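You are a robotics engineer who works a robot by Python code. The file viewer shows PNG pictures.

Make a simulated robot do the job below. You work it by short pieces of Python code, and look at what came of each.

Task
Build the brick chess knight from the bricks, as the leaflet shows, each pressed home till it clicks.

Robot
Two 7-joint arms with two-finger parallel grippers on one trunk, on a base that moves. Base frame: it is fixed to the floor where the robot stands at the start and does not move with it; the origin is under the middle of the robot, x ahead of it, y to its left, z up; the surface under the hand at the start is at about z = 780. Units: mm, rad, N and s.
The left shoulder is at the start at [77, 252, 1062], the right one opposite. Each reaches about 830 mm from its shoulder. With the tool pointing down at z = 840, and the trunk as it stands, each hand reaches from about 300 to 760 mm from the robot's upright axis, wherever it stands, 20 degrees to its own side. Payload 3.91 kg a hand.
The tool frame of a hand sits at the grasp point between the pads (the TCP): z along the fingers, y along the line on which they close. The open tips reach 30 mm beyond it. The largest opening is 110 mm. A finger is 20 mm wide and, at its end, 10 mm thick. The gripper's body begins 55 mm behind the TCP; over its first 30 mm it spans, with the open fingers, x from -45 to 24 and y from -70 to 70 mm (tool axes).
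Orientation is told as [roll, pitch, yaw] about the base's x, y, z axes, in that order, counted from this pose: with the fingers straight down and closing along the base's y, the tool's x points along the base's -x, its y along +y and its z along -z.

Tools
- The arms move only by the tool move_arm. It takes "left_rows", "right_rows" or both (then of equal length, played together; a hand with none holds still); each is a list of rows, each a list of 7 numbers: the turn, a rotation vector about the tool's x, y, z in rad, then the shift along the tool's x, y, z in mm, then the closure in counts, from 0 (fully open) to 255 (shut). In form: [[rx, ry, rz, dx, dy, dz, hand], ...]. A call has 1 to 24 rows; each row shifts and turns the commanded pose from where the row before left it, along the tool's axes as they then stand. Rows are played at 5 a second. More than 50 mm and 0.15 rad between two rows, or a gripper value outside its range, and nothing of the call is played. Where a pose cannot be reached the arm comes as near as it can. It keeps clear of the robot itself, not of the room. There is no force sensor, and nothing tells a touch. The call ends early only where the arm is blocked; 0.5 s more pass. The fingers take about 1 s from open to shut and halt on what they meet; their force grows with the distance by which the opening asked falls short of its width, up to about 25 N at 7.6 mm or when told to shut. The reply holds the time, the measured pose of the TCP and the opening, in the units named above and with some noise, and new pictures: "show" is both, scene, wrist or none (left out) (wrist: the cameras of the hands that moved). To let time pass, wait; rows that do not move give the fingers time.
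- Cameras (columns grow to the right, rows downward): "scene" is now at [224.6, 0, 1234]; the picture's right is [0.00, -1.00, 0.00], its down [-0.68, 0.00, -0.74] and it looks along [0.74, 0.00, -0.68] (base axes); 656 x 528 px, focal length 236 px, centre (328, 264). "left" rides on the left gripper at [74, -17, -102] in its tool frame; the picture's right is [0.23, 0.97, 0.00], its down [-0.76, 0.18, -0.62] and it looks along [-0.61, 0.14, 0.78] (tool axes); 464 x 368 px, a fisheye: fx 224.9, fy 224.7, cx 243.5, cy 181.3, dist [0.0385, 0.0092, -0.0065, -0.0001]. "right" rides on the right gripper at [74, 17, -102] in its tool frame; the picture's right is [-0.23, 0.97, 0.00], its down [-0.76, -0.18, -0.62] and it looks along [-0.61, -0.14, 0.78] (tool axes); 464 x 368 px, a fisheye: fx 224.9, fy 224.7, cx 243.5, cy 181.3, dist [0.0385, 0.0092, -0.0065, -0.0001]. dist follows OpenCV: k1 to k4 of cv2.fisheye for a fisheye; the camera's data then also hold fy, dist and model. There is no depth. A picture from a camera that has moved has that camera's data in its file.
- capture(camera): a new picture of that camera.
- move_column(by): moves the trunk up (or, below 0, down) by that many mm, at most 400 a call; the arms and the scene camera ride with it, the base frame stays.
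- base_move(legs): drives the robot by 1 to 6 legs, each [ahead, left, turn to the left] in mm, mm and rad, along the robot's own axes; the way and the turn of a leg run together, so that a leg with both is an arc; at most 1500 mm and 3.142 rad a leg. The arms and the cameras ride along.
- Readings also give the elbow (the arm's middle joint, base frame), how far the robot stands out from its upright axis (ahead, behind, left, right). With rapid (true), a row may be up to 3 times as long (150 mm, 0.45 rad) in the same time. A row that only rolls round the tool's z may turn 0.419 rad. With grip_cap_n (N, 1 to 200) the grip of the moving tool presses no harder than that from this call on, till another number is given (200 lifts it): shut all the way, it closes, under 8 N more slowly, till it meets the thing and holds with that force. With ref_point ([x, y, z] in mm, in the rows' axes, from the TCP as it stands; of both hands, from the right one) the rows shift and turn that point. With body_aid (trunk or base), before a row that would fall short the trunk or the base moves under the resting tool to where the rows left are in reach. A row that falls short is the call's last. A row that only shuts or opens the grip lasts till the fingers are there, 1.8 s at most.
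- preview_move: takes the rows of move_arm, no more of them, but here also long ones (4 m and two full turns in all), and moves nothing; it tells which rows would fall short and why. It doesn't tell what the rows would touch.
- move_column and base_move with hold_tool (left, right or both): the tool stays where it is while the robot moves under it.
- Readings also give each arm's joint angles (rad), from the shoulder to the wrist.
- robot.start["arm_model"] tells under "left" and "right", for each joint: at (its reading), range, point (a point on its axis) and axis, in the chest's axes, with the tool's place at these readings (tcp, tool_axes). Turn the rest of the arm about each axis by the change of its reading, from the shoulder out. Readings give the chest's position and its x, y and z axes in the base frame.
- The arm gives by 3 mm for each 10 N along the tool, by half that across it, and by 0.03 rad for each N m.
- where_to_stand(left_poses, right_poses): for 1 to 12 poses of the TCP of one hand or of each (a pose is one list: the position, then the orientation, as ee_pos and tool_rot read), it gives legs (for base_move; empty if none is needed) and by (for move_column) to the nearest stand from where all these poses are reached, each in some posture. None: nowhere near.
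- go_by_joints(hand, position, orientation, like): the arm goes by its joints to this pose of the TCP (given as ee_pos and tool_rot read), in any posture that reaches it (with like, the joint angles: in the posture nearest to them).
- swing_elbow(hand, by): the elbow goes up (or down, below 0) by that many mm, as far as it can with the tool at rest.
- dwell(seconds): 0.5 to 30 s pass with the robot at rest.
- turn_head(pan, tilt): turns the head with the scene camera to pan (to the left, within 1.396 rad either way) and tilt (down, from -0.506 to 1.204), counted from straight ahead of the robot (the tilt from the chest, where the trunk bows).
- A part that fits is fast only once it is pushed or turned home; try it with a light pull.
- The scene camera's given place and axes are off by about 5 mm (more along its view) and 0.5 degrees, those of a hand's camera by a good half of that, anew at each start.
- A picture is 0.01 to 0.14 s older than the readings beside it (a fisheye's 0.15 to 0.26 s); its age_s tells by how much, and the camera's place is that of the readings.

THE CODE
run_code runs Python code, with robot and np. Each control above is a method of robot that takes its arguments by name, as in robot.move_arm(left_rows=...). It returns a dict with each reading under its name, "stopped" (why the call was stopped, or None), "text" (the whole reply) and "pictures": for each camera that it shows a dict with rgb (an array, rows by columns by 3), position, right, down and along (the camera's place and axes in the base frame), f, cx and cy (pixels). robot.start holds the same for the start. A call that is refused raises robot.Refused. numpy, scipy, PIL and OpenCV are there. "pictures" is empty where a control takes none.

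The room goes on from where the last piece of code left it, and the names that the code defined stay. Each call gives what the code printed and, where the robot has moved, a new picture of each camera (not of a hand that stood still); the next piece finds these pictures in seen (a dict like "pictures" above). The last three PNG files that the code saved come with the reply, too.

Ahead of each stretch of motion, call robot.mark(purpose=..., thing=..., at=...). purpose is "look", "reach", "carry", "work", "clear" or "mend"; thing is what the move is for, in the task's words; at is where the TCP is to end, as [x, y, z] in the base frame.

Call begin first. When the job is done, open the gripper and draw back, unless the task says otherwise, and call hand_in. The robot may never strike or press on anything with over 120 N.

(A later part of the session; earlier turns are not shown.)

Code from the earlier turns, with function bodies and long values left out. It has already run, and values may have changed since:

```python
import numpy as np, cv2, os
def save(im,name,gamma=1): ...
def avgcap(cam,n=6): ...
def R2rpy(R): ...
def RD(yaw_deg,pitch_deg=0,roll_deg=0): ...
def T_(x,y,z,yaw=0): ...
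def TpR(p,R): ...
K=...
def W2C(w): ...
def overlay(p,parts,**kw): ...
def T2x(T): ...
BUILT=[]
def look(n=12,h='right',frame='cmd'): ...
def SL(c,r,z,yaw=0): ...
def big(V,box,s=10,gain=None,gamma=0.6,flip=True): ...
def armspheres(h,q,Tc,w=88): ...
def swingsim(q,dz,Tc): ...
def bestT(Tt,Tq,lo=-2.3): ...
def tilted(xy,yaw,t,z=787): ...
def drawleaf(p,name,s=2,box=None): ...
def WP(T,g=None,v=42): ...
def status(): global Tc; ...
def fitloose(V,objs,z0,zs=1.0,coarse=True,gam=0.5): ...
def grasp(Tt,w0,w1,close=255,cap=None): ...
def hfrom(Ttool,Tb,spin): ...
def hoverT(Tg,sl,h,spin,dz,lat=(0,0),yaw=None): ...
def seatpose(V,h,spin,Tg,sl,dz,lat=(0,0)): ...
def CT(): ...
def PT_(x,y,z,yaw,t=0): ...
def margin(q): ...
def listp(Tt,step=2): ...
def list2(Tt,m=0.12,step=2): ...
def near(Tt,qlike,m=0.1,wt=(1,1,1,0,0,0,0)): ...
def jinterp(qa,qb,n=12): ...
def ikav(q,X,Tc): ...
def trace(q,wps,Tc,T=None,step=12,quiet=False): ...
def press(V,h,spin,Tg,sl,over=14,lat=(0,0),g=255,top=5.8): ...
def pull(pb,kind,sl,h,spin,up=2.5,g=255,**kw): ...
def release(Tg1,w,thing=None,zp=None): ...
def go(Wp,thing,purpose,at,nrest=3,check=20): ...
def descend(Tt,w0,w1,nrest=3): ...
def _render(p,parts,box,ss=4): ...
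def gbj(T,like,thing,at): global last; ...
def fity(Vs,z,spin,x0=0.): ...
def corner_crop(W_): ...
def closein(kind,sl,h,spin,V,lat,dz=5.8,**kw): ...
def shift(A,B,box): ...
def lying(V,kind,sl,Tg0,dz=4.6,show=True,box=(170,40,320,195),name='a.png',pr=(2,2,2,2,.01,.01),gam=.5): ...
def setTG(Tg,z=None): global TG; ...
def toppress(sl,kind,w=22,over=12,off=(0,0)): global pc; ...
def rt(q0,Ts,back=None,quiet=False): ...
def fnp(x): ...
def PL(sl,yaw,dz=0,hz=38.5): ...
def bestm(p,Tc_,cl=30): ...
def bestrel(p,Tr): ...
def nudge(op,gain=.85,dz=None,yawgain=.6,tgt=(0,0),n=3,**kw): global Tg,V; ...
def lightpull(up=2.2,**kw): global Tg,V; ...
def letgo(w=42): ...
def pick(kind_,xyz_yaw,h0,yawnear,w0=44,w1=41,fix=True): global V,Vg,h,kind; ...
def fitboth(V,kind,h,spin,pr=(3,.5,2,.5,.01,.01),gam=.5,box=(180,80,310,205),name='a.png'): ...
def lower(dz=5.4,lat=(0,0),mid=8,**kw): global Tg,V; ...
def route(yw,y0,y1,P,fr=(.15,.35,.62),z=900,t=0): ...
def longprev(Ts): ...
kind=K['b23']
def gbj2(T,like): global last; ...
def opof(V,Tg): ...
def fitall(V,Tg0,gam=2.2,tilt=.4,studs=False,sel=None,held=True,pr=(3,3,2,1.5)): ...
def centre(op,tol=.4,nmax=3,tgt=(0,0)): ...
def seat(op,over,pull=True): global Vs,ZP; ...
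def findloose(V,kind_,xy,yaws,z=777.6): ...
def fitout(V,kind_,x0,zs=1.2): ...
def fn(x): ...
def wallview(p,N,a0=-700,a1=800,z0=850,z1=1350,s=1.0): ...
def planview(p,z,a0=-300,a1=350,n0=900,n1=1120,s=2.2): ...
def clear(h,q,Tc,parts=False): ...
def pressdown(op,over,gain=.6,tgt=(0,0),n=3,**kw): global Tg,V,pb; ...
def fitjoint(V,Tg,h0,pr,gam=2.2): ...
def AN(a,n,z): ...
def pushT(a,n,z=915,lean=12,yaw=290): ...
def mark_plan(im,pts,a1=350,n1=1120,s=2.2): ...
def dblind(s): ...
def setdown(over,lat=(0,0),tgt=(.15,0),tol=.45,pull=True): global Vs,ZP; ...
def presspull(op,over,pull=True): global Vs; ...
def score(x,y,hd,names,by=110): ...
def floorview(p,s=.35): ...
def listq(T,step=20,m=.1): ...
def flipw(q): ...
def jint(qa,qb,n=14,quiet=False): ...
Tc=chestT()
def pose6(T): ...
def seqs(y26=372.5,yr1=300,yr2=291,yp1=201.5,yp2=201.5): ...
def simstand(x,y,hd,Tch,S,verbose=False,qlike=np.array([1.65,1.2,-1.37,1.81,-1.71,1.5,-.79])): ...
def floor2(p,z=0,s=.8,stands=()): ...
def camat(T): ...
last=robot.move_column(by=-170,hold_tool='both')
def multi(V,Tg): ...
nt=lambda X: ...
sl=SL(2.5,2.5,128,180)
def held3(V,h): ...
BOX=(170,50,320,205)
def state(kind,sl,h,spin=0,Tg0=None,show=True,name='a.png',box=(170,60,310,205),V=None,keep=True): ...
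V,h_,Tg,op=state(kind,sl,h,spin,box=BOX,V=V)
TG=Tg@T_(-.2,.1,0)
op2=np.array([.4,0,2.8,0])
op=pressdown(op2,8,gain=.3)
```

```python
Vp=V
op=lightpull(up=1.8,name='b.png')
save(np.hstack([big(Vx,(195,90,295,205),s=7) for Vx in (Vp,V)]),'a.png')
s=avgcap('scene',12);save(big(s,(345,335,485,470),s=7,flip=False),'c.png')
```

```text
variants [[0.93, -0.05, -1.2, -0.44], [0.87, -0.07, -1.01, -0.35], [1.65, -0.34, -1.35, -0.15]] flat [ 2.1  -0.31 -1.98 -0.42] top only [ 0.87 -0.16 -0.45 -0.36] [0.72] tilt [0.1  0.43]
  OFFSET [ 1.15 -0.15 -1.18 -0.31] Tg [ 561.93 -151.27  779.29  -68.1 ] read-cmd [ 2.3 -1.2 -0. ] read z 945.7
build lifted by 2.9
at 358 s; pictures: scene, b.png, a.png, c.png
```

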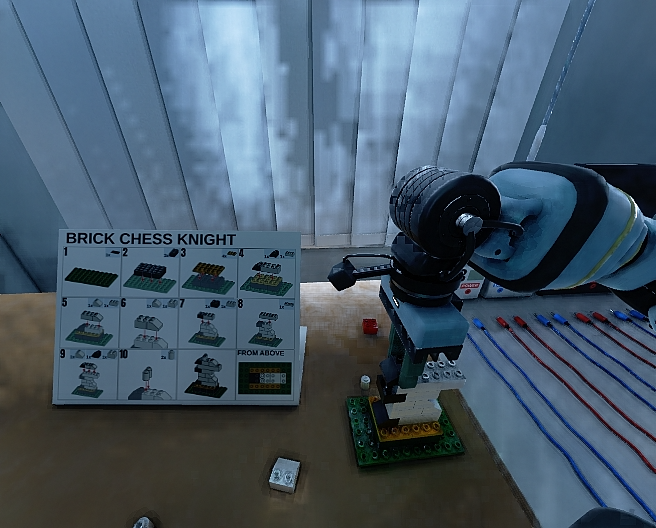

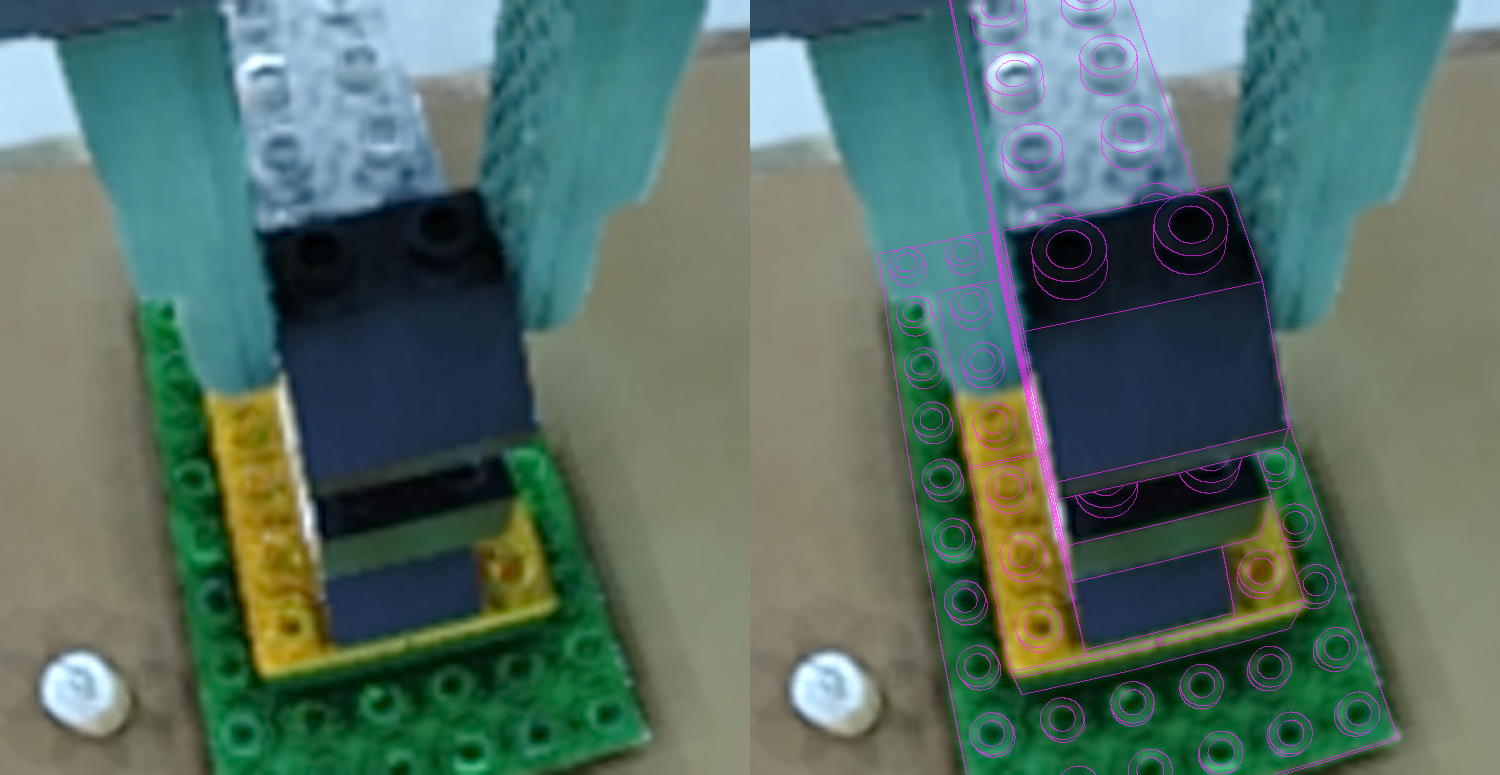

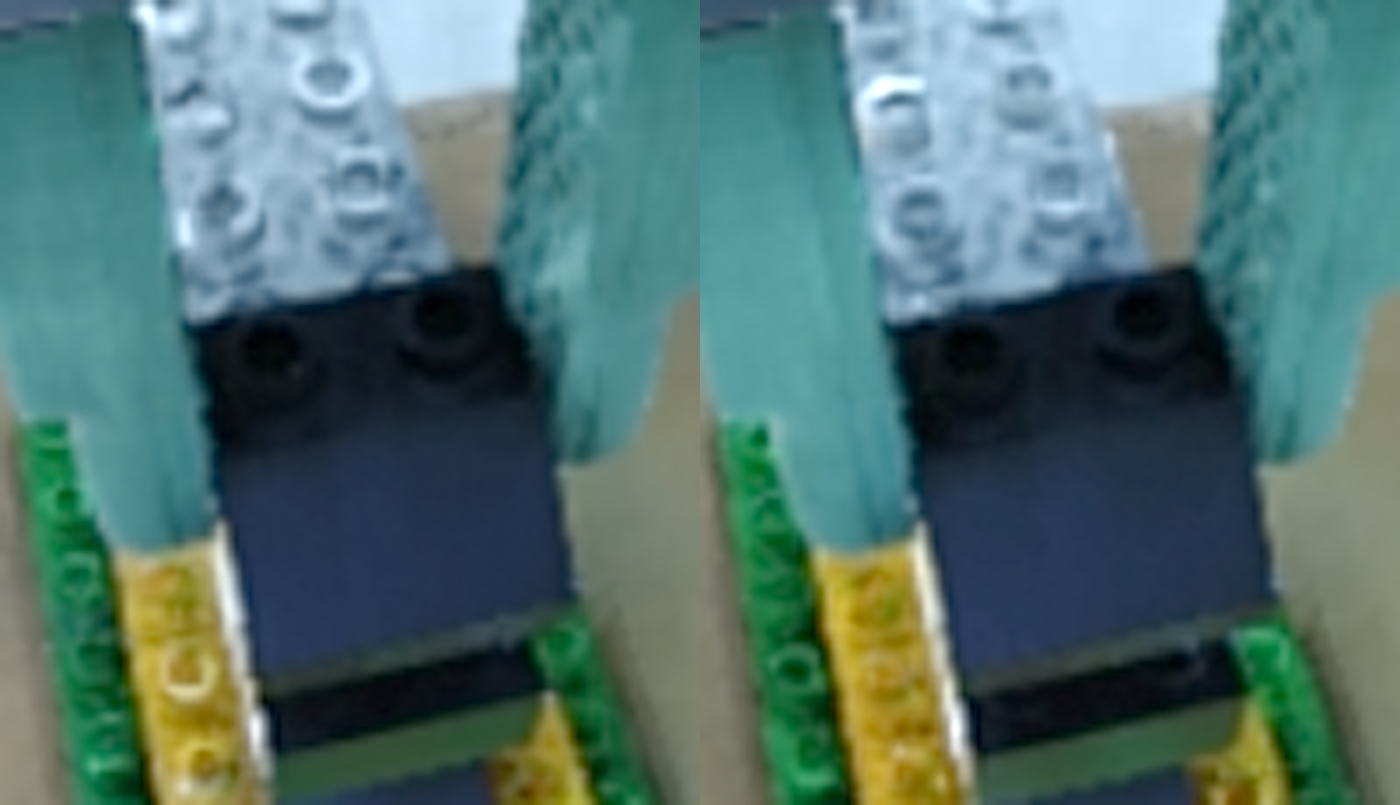

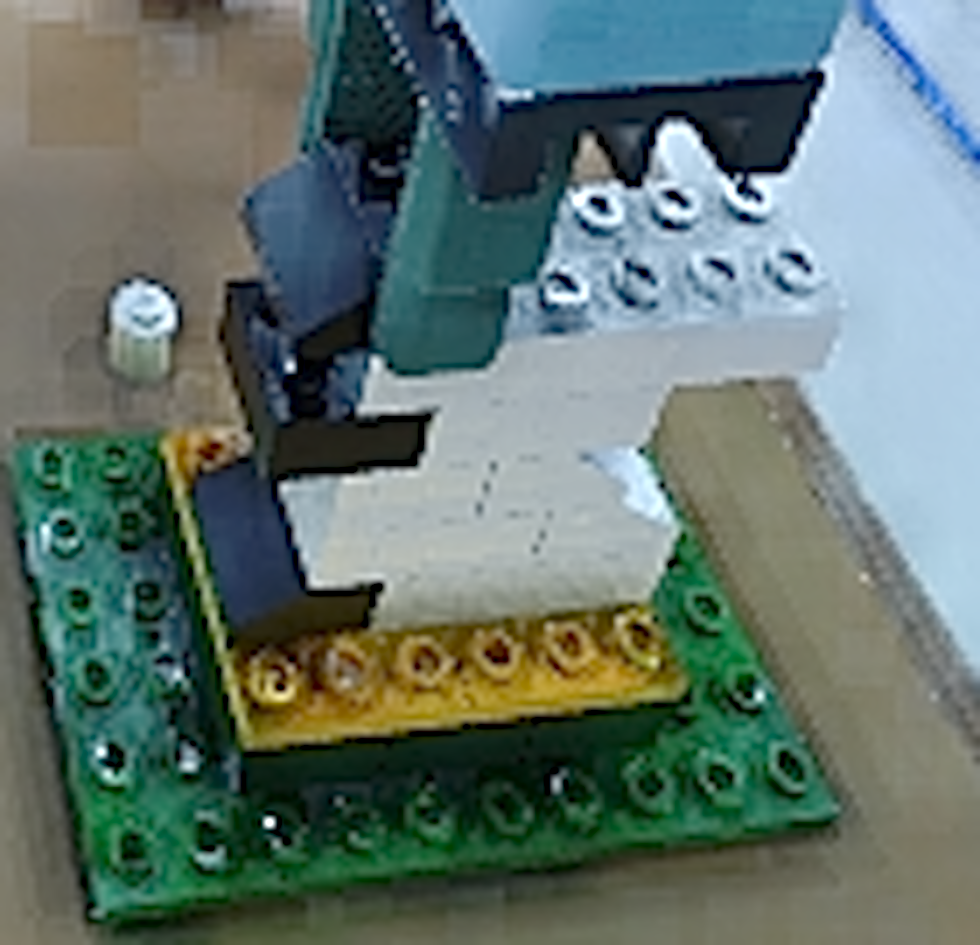

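```python
BUILT.append(('ks1',kind,sl.copy()));TG=T_(561.8,-152.3,776.4,-68.3)
pn,Rn=letgo()
THING='white 2x2 brick'
ok=go([(TpR(pn+[0,0,15],Rn),W2C(44),20),(TpR(pn+[4,0,34],Rn),W2C(46),30),(PT_(630,-140,972,280),W2C(48),44),(PT_(738,-155,890,259),W2C(48),44),(PT_(757.5,-157,862,256),W2C(48),30)],THING,'reach',[757.5,-157,816],check=35)
if ok:
    V=look(16);d=V['read'][:3,3]-V['cmd'][:3,3];print(d)
    zt=777.0-d[2]
    x,ov=findloose(V,K['b22'],(757.5,-157),[256],z=zt)
    x=fitout(V,K['b22'],[x[0],x[1],zt,x[2]],zs=.6)
    save(overlay(V,[('o',K['b22'],T_(*x))],s=8),'a.png')
```

```text
sim worst clear 84 margin 0.22 err 0.000 dq 0.05 q6min 1.60 [ 2.38  0.98 -1.68  1.66 -1.46  1.6  -0.03]
right t 361.0 pos [ 758.  -156.5  863. ] err [0.5 0.5 1. ] rpy [   0.    -0.1 -104. ] rerr [-0.06  0.01 -0.05] w 47.6 q [2.272, 0.979, -1.529, 1.66, -1.515, 1.674, -0.03]
clear arm 161 hand 147 chest [168.6, -154.2, 1013.1] Lelbow along 243 fk-read [ 0.5  0.1 -0.8]
[0.5 0.5 1. ]
[(0.91, [755.9, -158.2, 258.8])]
linear outline [ 756.17 -157.98  776.36  258.48] [0.11 0.12 0.32 0.17] [0.91]
at 361 s; pictures: scene, right, a.png
```

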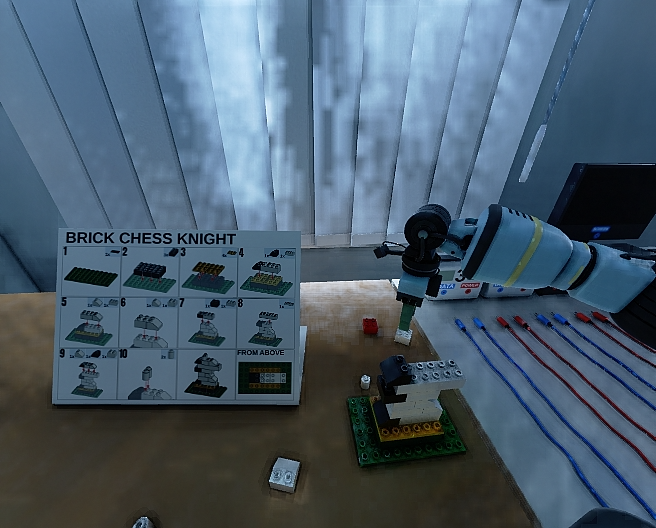

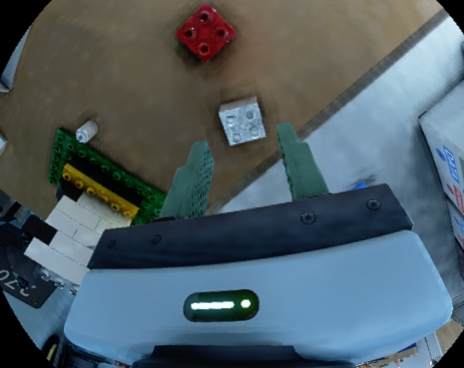

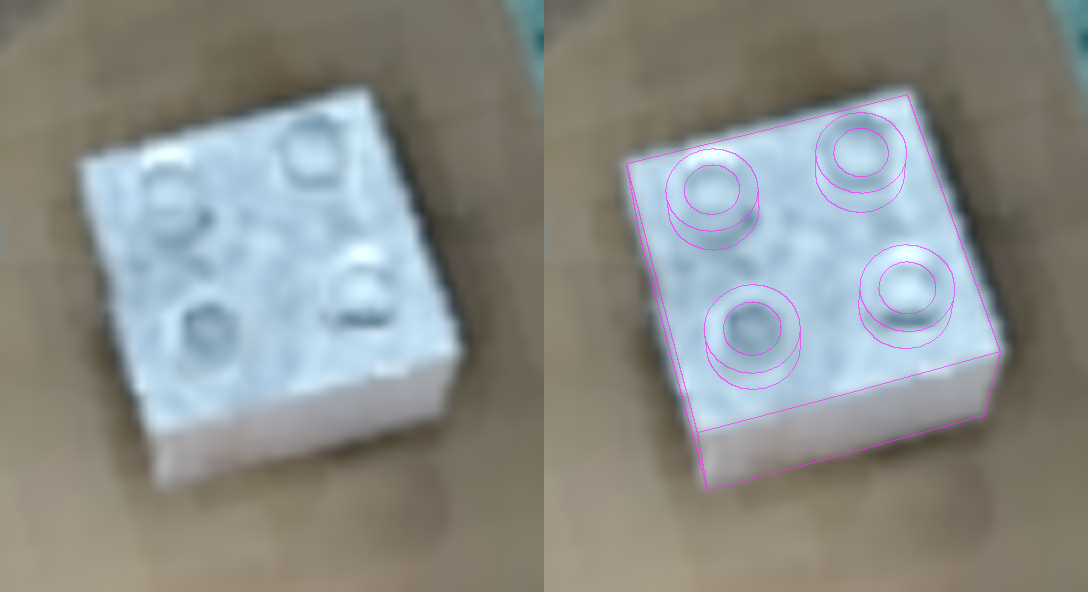

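```python
spin=0;sl=SL(4.5,2.5,128,0)
hh,hb=pick(K['b22'],(756.4,-157.8,776.6,258.55),[0,-.35,38.5,0,0,0],258)
hz=last['right_ee_pos'][2]-777.0;print(hz)
h=held3(V,np.array([.6,-.4,hz,0,0,0]));print(h.round(2))
```

```text
right t 362.6 pos [ 758.9 -158.1  815.3] err [ 2.2 -0.2  0.2] rpy [  -0.1    0.  -101.4] rerr [0.02 0.11 0.09] w 41.6 q [2.187, 0.991, -1.548, 1.676, -1.571, 1.588, -0.077]
right t 363.6 pos [ 758.8 -158.   815.3] err [ 2.1 -0.1  0.2] rpy [  -0.1    0.  -101.4] rerr [0.02 0.11 0.09] w 30.7 q [2.187, 0.991, -1.548, 1.676, -1.571, 1.588, -0.077]
clear arm 164 hand 157 chest [168.6, -154.2, 1013.1] Lelbow along 243 fk-read [-0.1  0.   0.8]
studs [ 0.53 -0.35 38.12  0.04] [0.69 0.27 1.17 0.44] [0.4] outline [-0.06 -0.64 39.84  0.28] [0.24 0.12 0.41 0.34] [0.64]
38.299999999999955
0.5 [ 0.55 -0.57 38.31 -0.03] [0.78]
1.0 [ 0.62 -0.5  38.3  -0.11] [0.74]
2.2 [ 0.84 -0.39 38.32 -0.15] [0.63]
studs [ 0.37 -0.41 38.3  -0.17] [0.6]
[ 0.59 -0.47 38.31 -0.11 -0.   -0.  ]
at 364 s; pictures: scene, right, a.png
```

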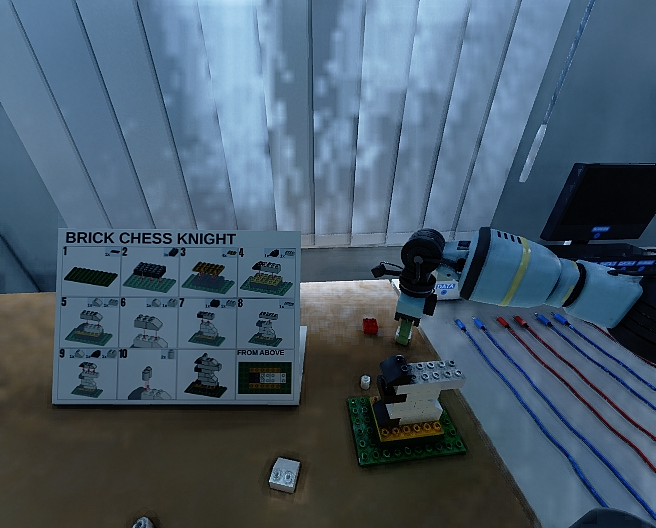

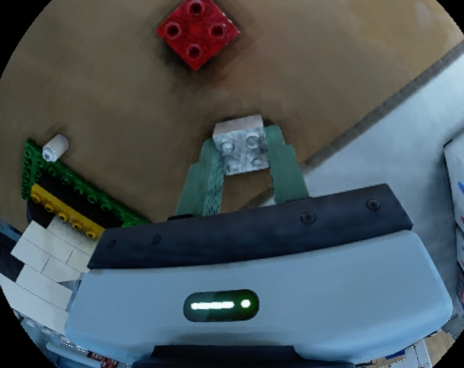

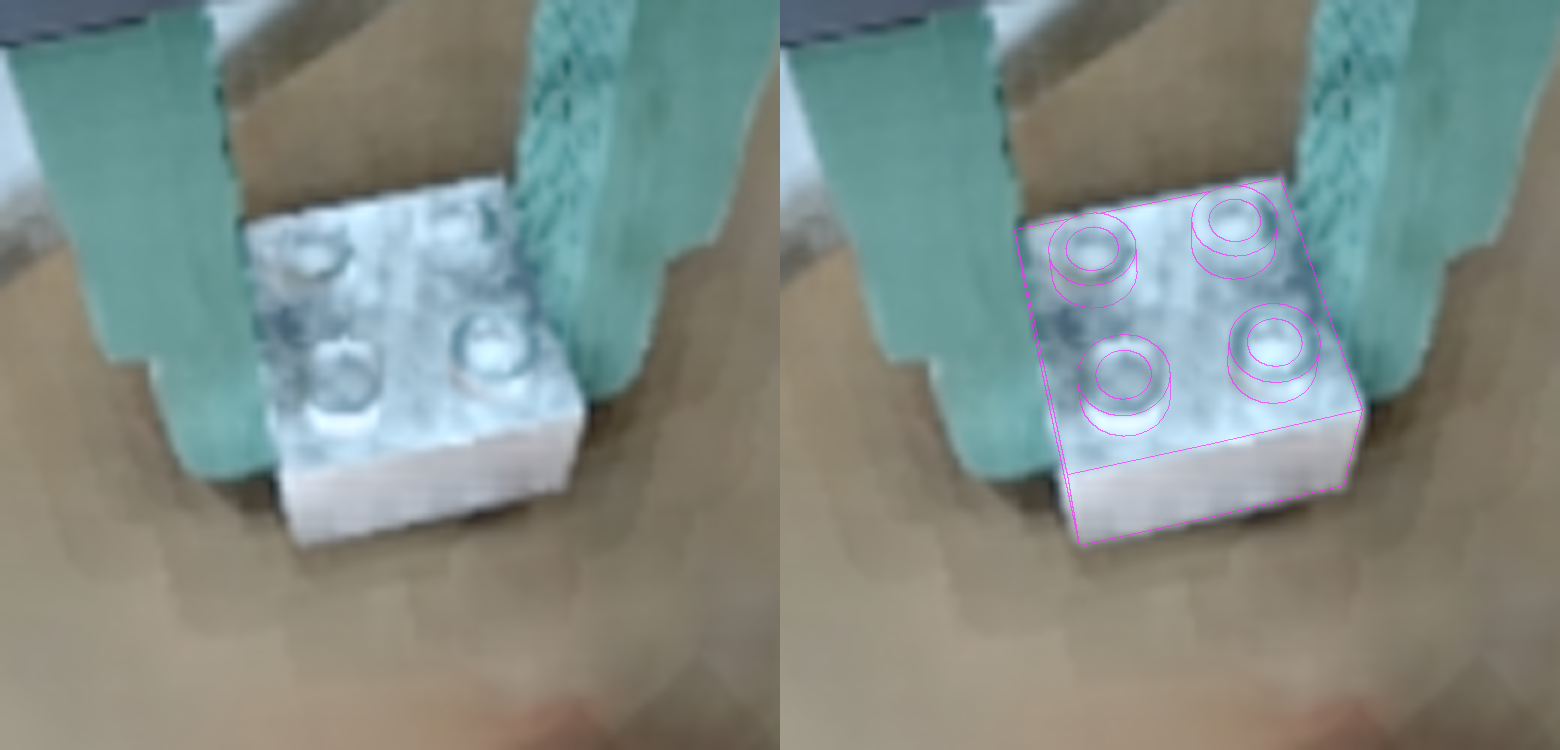

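```python
h=np.array([.55,-.47,38.4,-.1,0,0]);TOP=['w26','ks1']
Th=hoverT(TG,sl,h,spin,12,(5,0),yaw=291);p=Th[:3,3];print(p,np.degrees(R2rpy(Th[:3,:3])))
ok=go([(PT_(752,-158,852,259),255,36),(PT_(690,-158,940,272),255,44),(PT_(620,-158,976,285),255,44),(TpR(p+[10,-1,22],RD(291)),255,36),(TpR(p+[0,0,10],Th[:3,:3]),255,20),(Th,255,10)],THING,'carry',p-[0,0,12],check=35)
V=look(20)
hm=held3(V,h)
V,h_,Tg,op=state(kind,sl,h,spin,keep=True,box=BOX,V=V)
```

```text
[ 564.28937443 -157.28178718  954.8       ] [  0.    0.  -68.2]
sim worst clear 96 margin 0.22 err 0.000 dq 0.07 q6min 1.61 [ 2.63  0.98 -1.56  2.22 -1.15  1.71 -0.06]
right t 366.5 pos [ 564.6 -158.   956.1] err [ 0.3 -0.7  1.3] rpy [  0.1  -0.3 -68. ] rerr [-0.22 -0.21  0.19] w 30.7 q [2.443, 0.969, -1.361, 2.225, -1.197, 1.81, -0.024]
clear arm 211 hand 150 chest [167.0, -155.4, 1015.8] Lelbow along 242 fk-read [-1.1 -0.7 -0.3]
0.5 [-1.04 -0.31 38.4  -0.15] [0.27]
1.0 [-1.25 -0.27 38.4  -0.12] [0.28]
2.2 [-1.23 -0.36 38.4  -0.14] [0.29]
studs [ 1.57 -0.41 38.4  -0.1 ] [0.38]
  variants [[4.25, -2.05, 12.42, 0.11], [4.21, -1.87, 12.13, 0.1], [4.15, -2.27, 11.96, 0.35]] flat [ 4.4  -2.3  11.72  0.15] top only [ 4.38 -1.86 12.1   0.16] [0.94] tilt [-0.13 -0.21]
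  OFFSET [ 4.2  -2.06 12.17  0.19] Tg [ 564.03 -152.28  776.23  -68.49] read-cmd [ 0.3 -0.7  1.3] read z 956.1
at 367 s; pictures: scene, right, a.png
```

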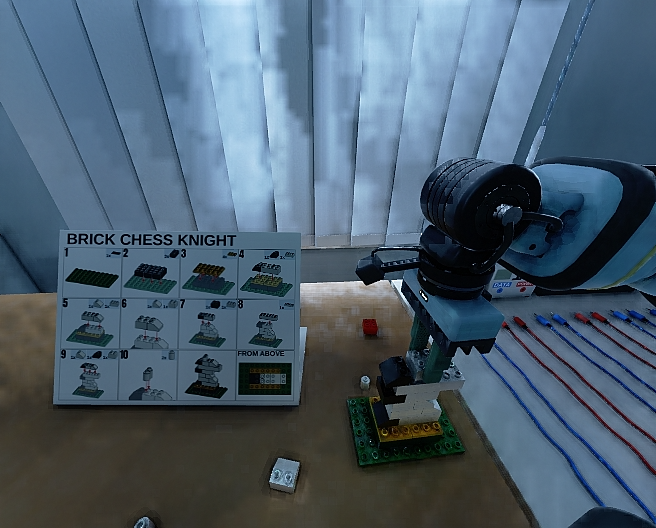

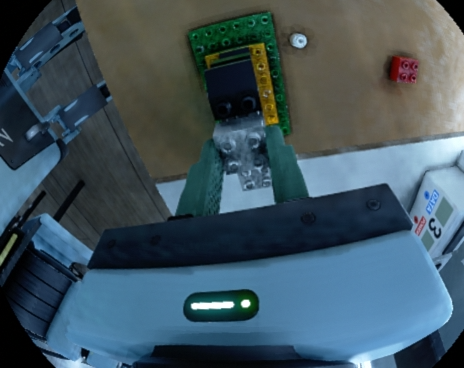

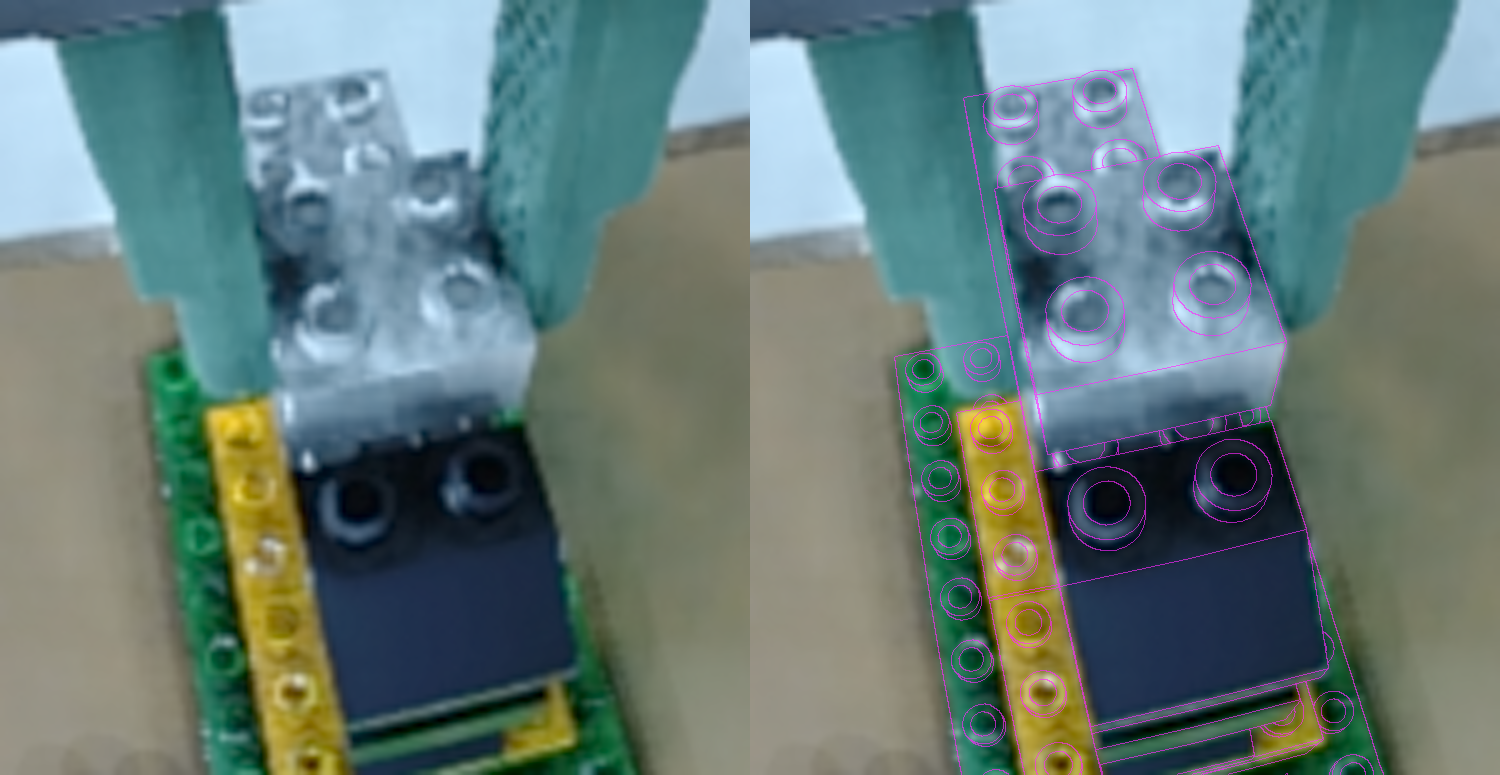

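```python
TG=Tg.copy()
op=lower(5.6,(0.2,0))
```

```text
right t 367.6 pos [ 564.4 -153.   946.7] err [-0.3 -0.2 -1.5] rpy [  0.1  -0.3 -68. ] rerr [-0.28 -0.23  0.38] w 30.7 q [2.428, 0.96, -1.37, 2.224, -1.218, 1.798, -0.021]
  variants [[0.31, 0.09, 5.22, 0.36], [0.35, 0.13, 4.71, 0.22], [0.52, 0.1, 4.8, 0.43]] flat [0.29 0.14 5.24 0.25] top only [0.27 0.22 5.07 0.19] [0.95] tilt [-0.02 -0.09]
  OFFSET [0.39 0.11 4.91 0.34] Tg [ 563.86 -152.14  776.92  -68.83] read-cmd [-0.3 -0.2 -1.5] read z 946.7
at 368 s; pictures: scene, right, a.png
```

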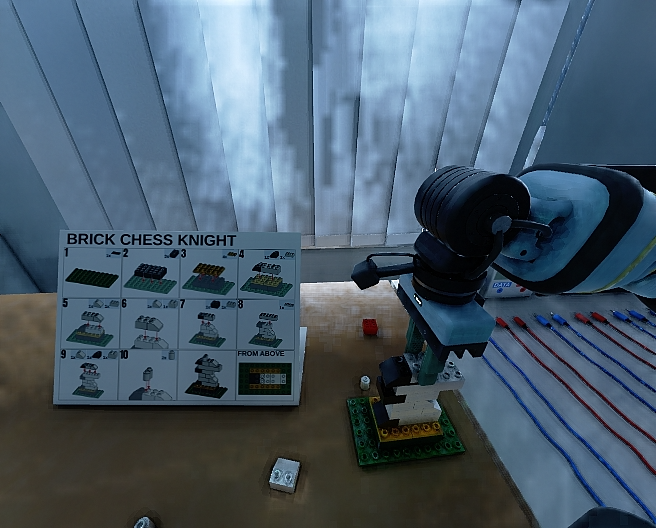

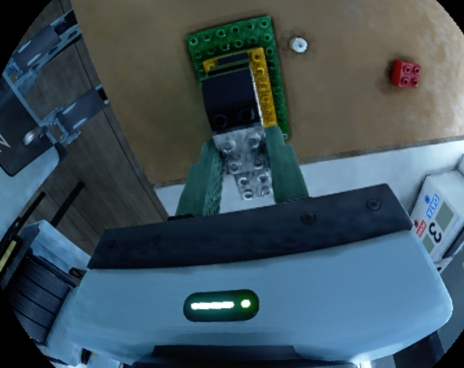

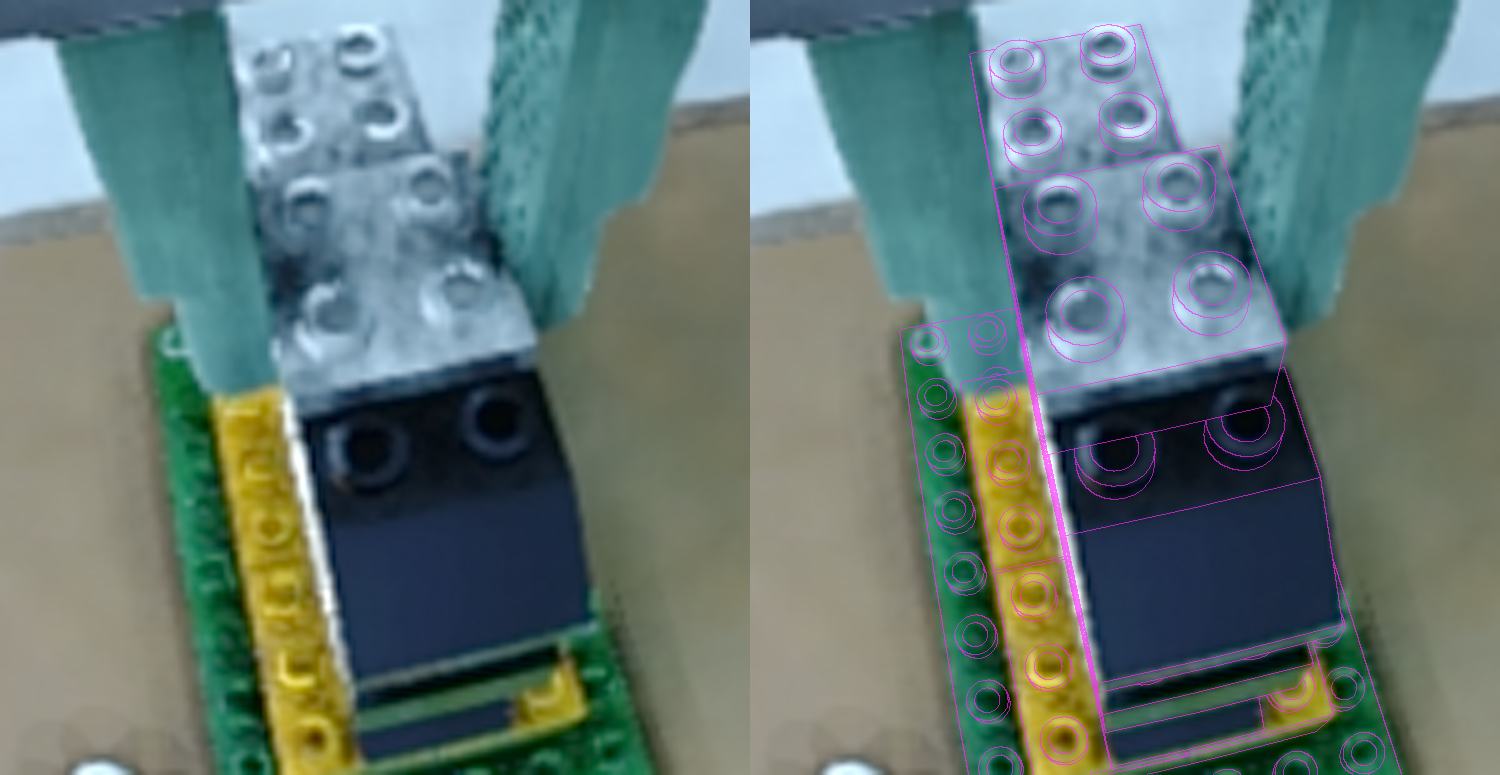

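```python
ZP=776.6;tgt=(.1,0)
op=nudge(op,gain=.7,dz=2.8,tgt=tgt,yawgain=.4)
if np.abs(op[:2]-tgt).max()<=.5 or op[2]<3.4:
    o2=op.copy();o2[2]=opof(V,T_(Tg[0,3],Tg[1,3],ZP,T2x(Tg)[3]))[2];print(o2)
    op=pressdown(o2,9,gain=0)
```

```text
right t 368.5 pos [ 564.9 -154.2  947.3] err [ 0.3 -1.6  1.2] rpy [  0.1  -0.2 -68.7] rerr [-0.17 -0.19 -0.17] w 30.7 q [2.424, 0.962, -1.372, 2.225, -1.22, 1.796, -0.014]
  variants [[0.09, -0.37, 3.75, -0.2], [0.19, -0.27, 3.42, -0.42], [0.52, -0.5, 3.29, -0.25]] flat [ 0.11 -0.35  3.62 -0.26] top only [ 0.16 -0.37  3.36 -0.31] [0.95] tilt [-0.08  0.04]
  OFFSET [ 0.27 -0.38  3.49 -0.29] Tg [ 564.21 -151.92  776.23  -68.34] read-cmd [ 0.3 -1.6  1.2] read z 947.3
[ 0.26786383 -0.37977677  3.12123441 -0.2862054 ]
right t 370.2 pos [ 563.6 -152.9  943.3] err [-1.  -0.3  9.3] rpy [  0.1  -0.1 -68.7] rerr [-0.06 -0.15 -0.17] w 30.7 q [2.412, 0.963, -1.372, 2.227, -1.23, 1.791, -0.017]
  variants [[0.06, -0.34, 0.42, -0.43], [-0.03, -0.12, 0.34, -0.53], [0.41, -0.46, -0.2, -0.31]] flat [ 0.01 -0.29  0.47 -0.37] top only [ 0.17 -0.31  0.09 -0.37] [0.96] tilt [-0.13  0.02]
  OFFSET [ 0.15 -0.31  0.19 -0.42] Tg [ 564.19 -152.05  767.41  -68.2 ] read-cmd [-1.  -0.3  9.3] read z 943.3
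studs [ 1.61  0.11 37.95  0.68] [0.57 0.18 0.97 0.42] [0.43] outline [ 1.31  0.1  37.66  0.56] [0.27 0.08 0.5  0.26] [0.55]
w 30.7
at 370 s; pictures: scene, right, a.png
```

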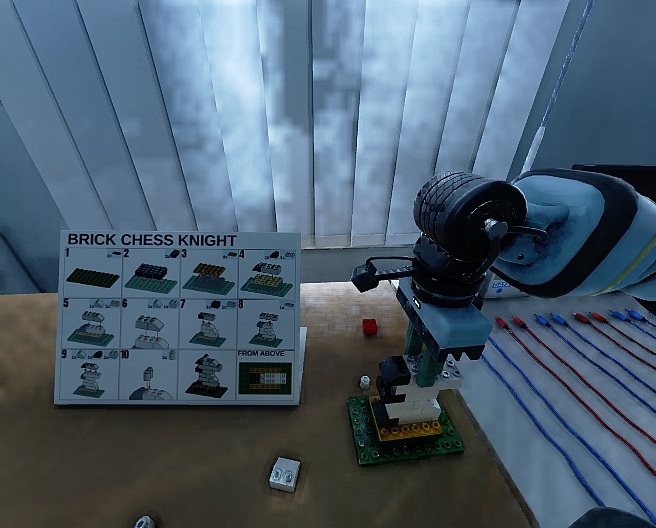

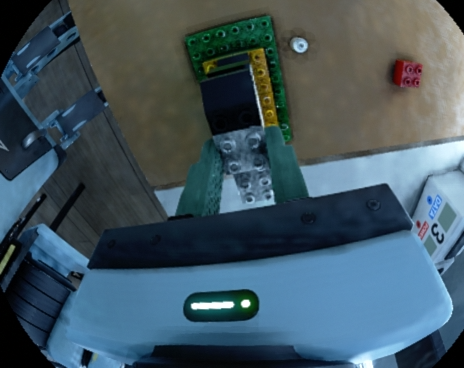

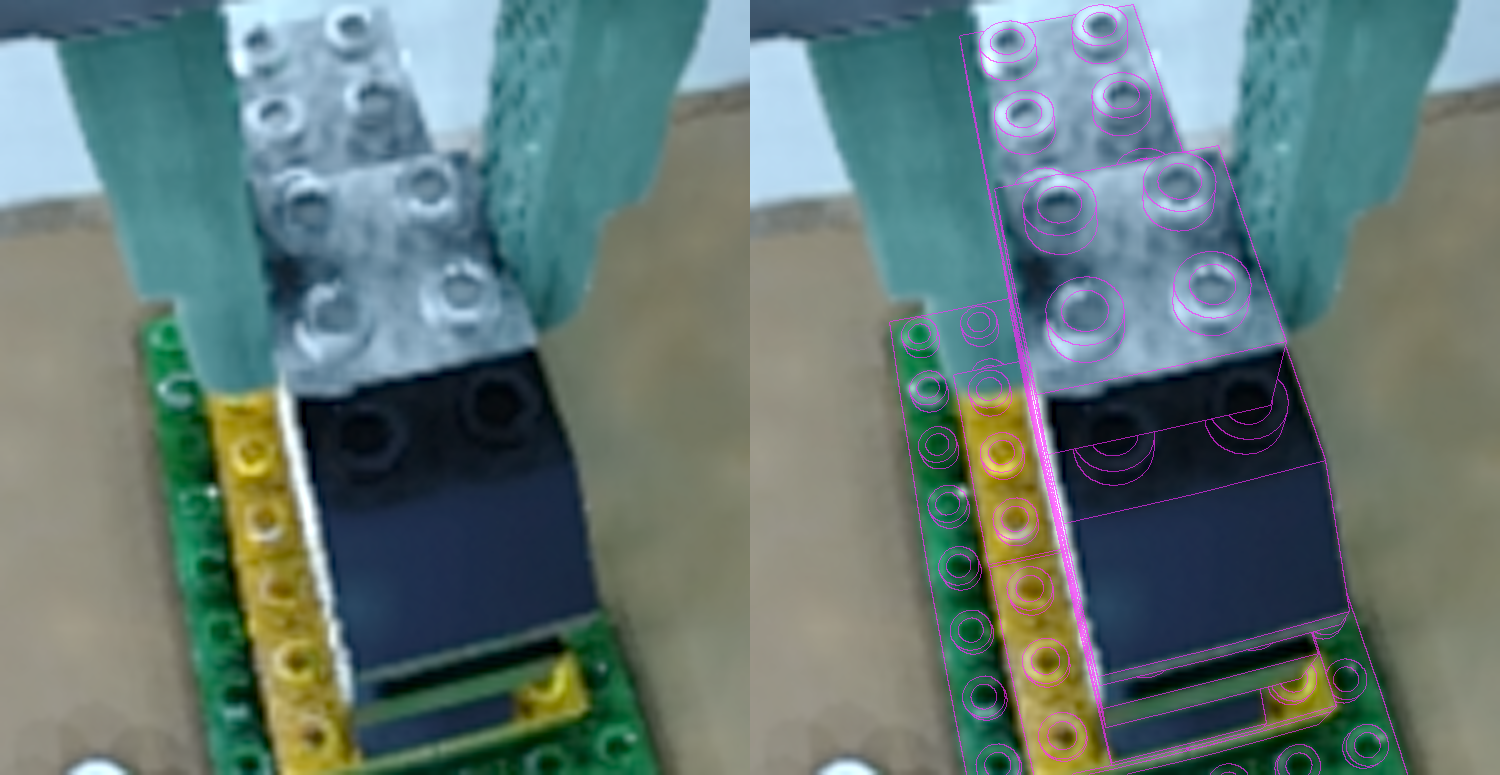

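```python
op=lightpull(up=2.0,name='b.png')
q0=last['right_joint angles']
for yaw,p in ((367,(447,2.5)),(187,(447,2.5))):
    print(yaw)
    W=[PT_(560,-150,980,291.5),PT_(485,-90,965,(291+yaw)/2),PT_(*p,862,yaw),PT_(*p,816,yaw),PT_(*p,850,yaw),PT_(485,-110,965,(291+yaw)/2 if yaw>300 else 150),PT_(572,-178,980,291.5 if yaw>300 else 111.5),PT_(572,-178,932,291.5 if yaw>300 else 111.5)]
    trace(q0,W,Tc)
```

```text
variants [[-0.06, -0.34, 0.76, -0.25], [-0.03, -0.21, 0.48, -0.37], [0.06, -0.41, 0.23, -0.08]] flat [-0.05 -0.28  0.69 -0.24] top only [ 0.05 -0.28  0.46 -0.21] [0.96] tilt [-0.11 -0.06]
  OFFSET [-0.01 -0.32  0.49 -0.23] Tg [ 564.26 -152.2   778.11  -68.39] read-cmd [-0.3 -0.3 -0.1] read z 944.9
build lifted by 1.5
367
  to [ 560. -150.  980.] arm 209 hand 149 j6 0.22 err 0.000 dq 0.10 [ 2.58  0.93 -1.45  2.17 -1.12  1.78 -0.03] E [ 636. -439. 1093.]
  to [485. -90. 965.] arm 213 hand 130 j6 0.23 err 0.000 dq 0.04 [ 2.52  0.66 -1.39  2.21 -1.13  1.71 -0.38] E [ 645. -348. 1100.]
  to [447.   2. 862.] arm 136 hand 96 j4 0.31 err 0.000 dq 0.06 [ 2.3   0.36 -1.52  2.07 -1.44  1.6  -0.93] E [ 638. -240. 1040.]
  to [447.   2. 816.] arm 117 hand 81 j4 0.43 err 0.000 dq 0.04 [ 2.23  0.36 -1.6   2.09 -1.55  1.54 -0.92] E [ 639. -239. 1015.]
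  to [447.   2. 850.] arm 124 hand 84 j6 0.43 err 0.000 dq 0.04 [ 2.28  0.36 -1.54  2.08 -1.47  1.58 -0.93] E [ 639. -239. 1034.]
  to [ 485. -110.  965.] arm 138 hand 92 j4 0.25 err 0.000 dq 0.05 [ 2.52  0.72 -1.38  2.26 -1.11  1.72 -0.38] E [ 646. -367. 1097.]
  to [ 572. -178.  980.] arm 225 hand 144 j6 0.22 err 0.000 dq 0.05 [ 2.65  1.03 -1.52  2.2  -1.11  1.78 -0.11] E [ 624. -472. 1093.]
  to [ 572. -178.  932.] arm 214 hand 149 j4 0.24 err 0.000 dq 0.03 [ 2.57  1.06 -1.57  2.27 -1.22  1.7  -0.1 ] E [ 627. -478. 1073.]
187
  to [ 560. -150.  980.] arm 209 hand 149 j6 0.22 err 0.000 dq 0.10 [ 2.58  0.93 -1.45  2.17 -1.12  1.78 -0.03] E [ 636. -439. 1093.]
  to [485. -90. 965.] arm 213 hand 133 j6 0.24 err 0.000 dq 0.08 [ 2.69  0.67 -1.58  2.21 -1.08  1.58  1.12] E [ 631. -361. 1138.]
  to [447.   2. 862.] arm 154 hand 82 j1 0.28 err 0.000 dq 0.07 [ 2.61  0.33 -1.83  2.07 -1.27  1.29  2.15] E [ 616. -244. 1129.]
  to [447.   2. 816.] arm 133 hand 60 j1 0.38 err 0.000 dq 0.04 [ 2.54  0.3  -1.9   2.09 -1.38  1.22  2.19] E [ 620. -233. 1106.]
  to [447.   2. 850.] arm 140 hand 68 j1 0.38 err 0.000 dq 0.04 [ 2.59  0.32 -1.85  2.08 -1.3   1.27  2.16] E [ 617. -241. 1123.]
  to [ 485. -110.  965.] arm 155 hand 84 j1 0.22 err 0.000 dq 0.04 [ 2.73  0.73 -1.61  2.26 -1.05  1.57  2.66] E [ 628. -383. 1141.]
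  to [ 572. -178.  980.] arm 226 hand 144 j7 0.01 err 0.000 dq 0.03 [ 2.82  1.03 -1.72  2.2  -1.08  1.7   2.99] E [ 613. -479. 1117.]
  to [ 572. -178.  932.] arm 214 hand 158 j7 0.01 err 0.000 dq 0.03 [ 2.8   1.05 -1.85  2.27 -1.18  1.58  3.  ] E [ 615. -483. 1108.]
at 372 s; pictures: scene, b.png
```

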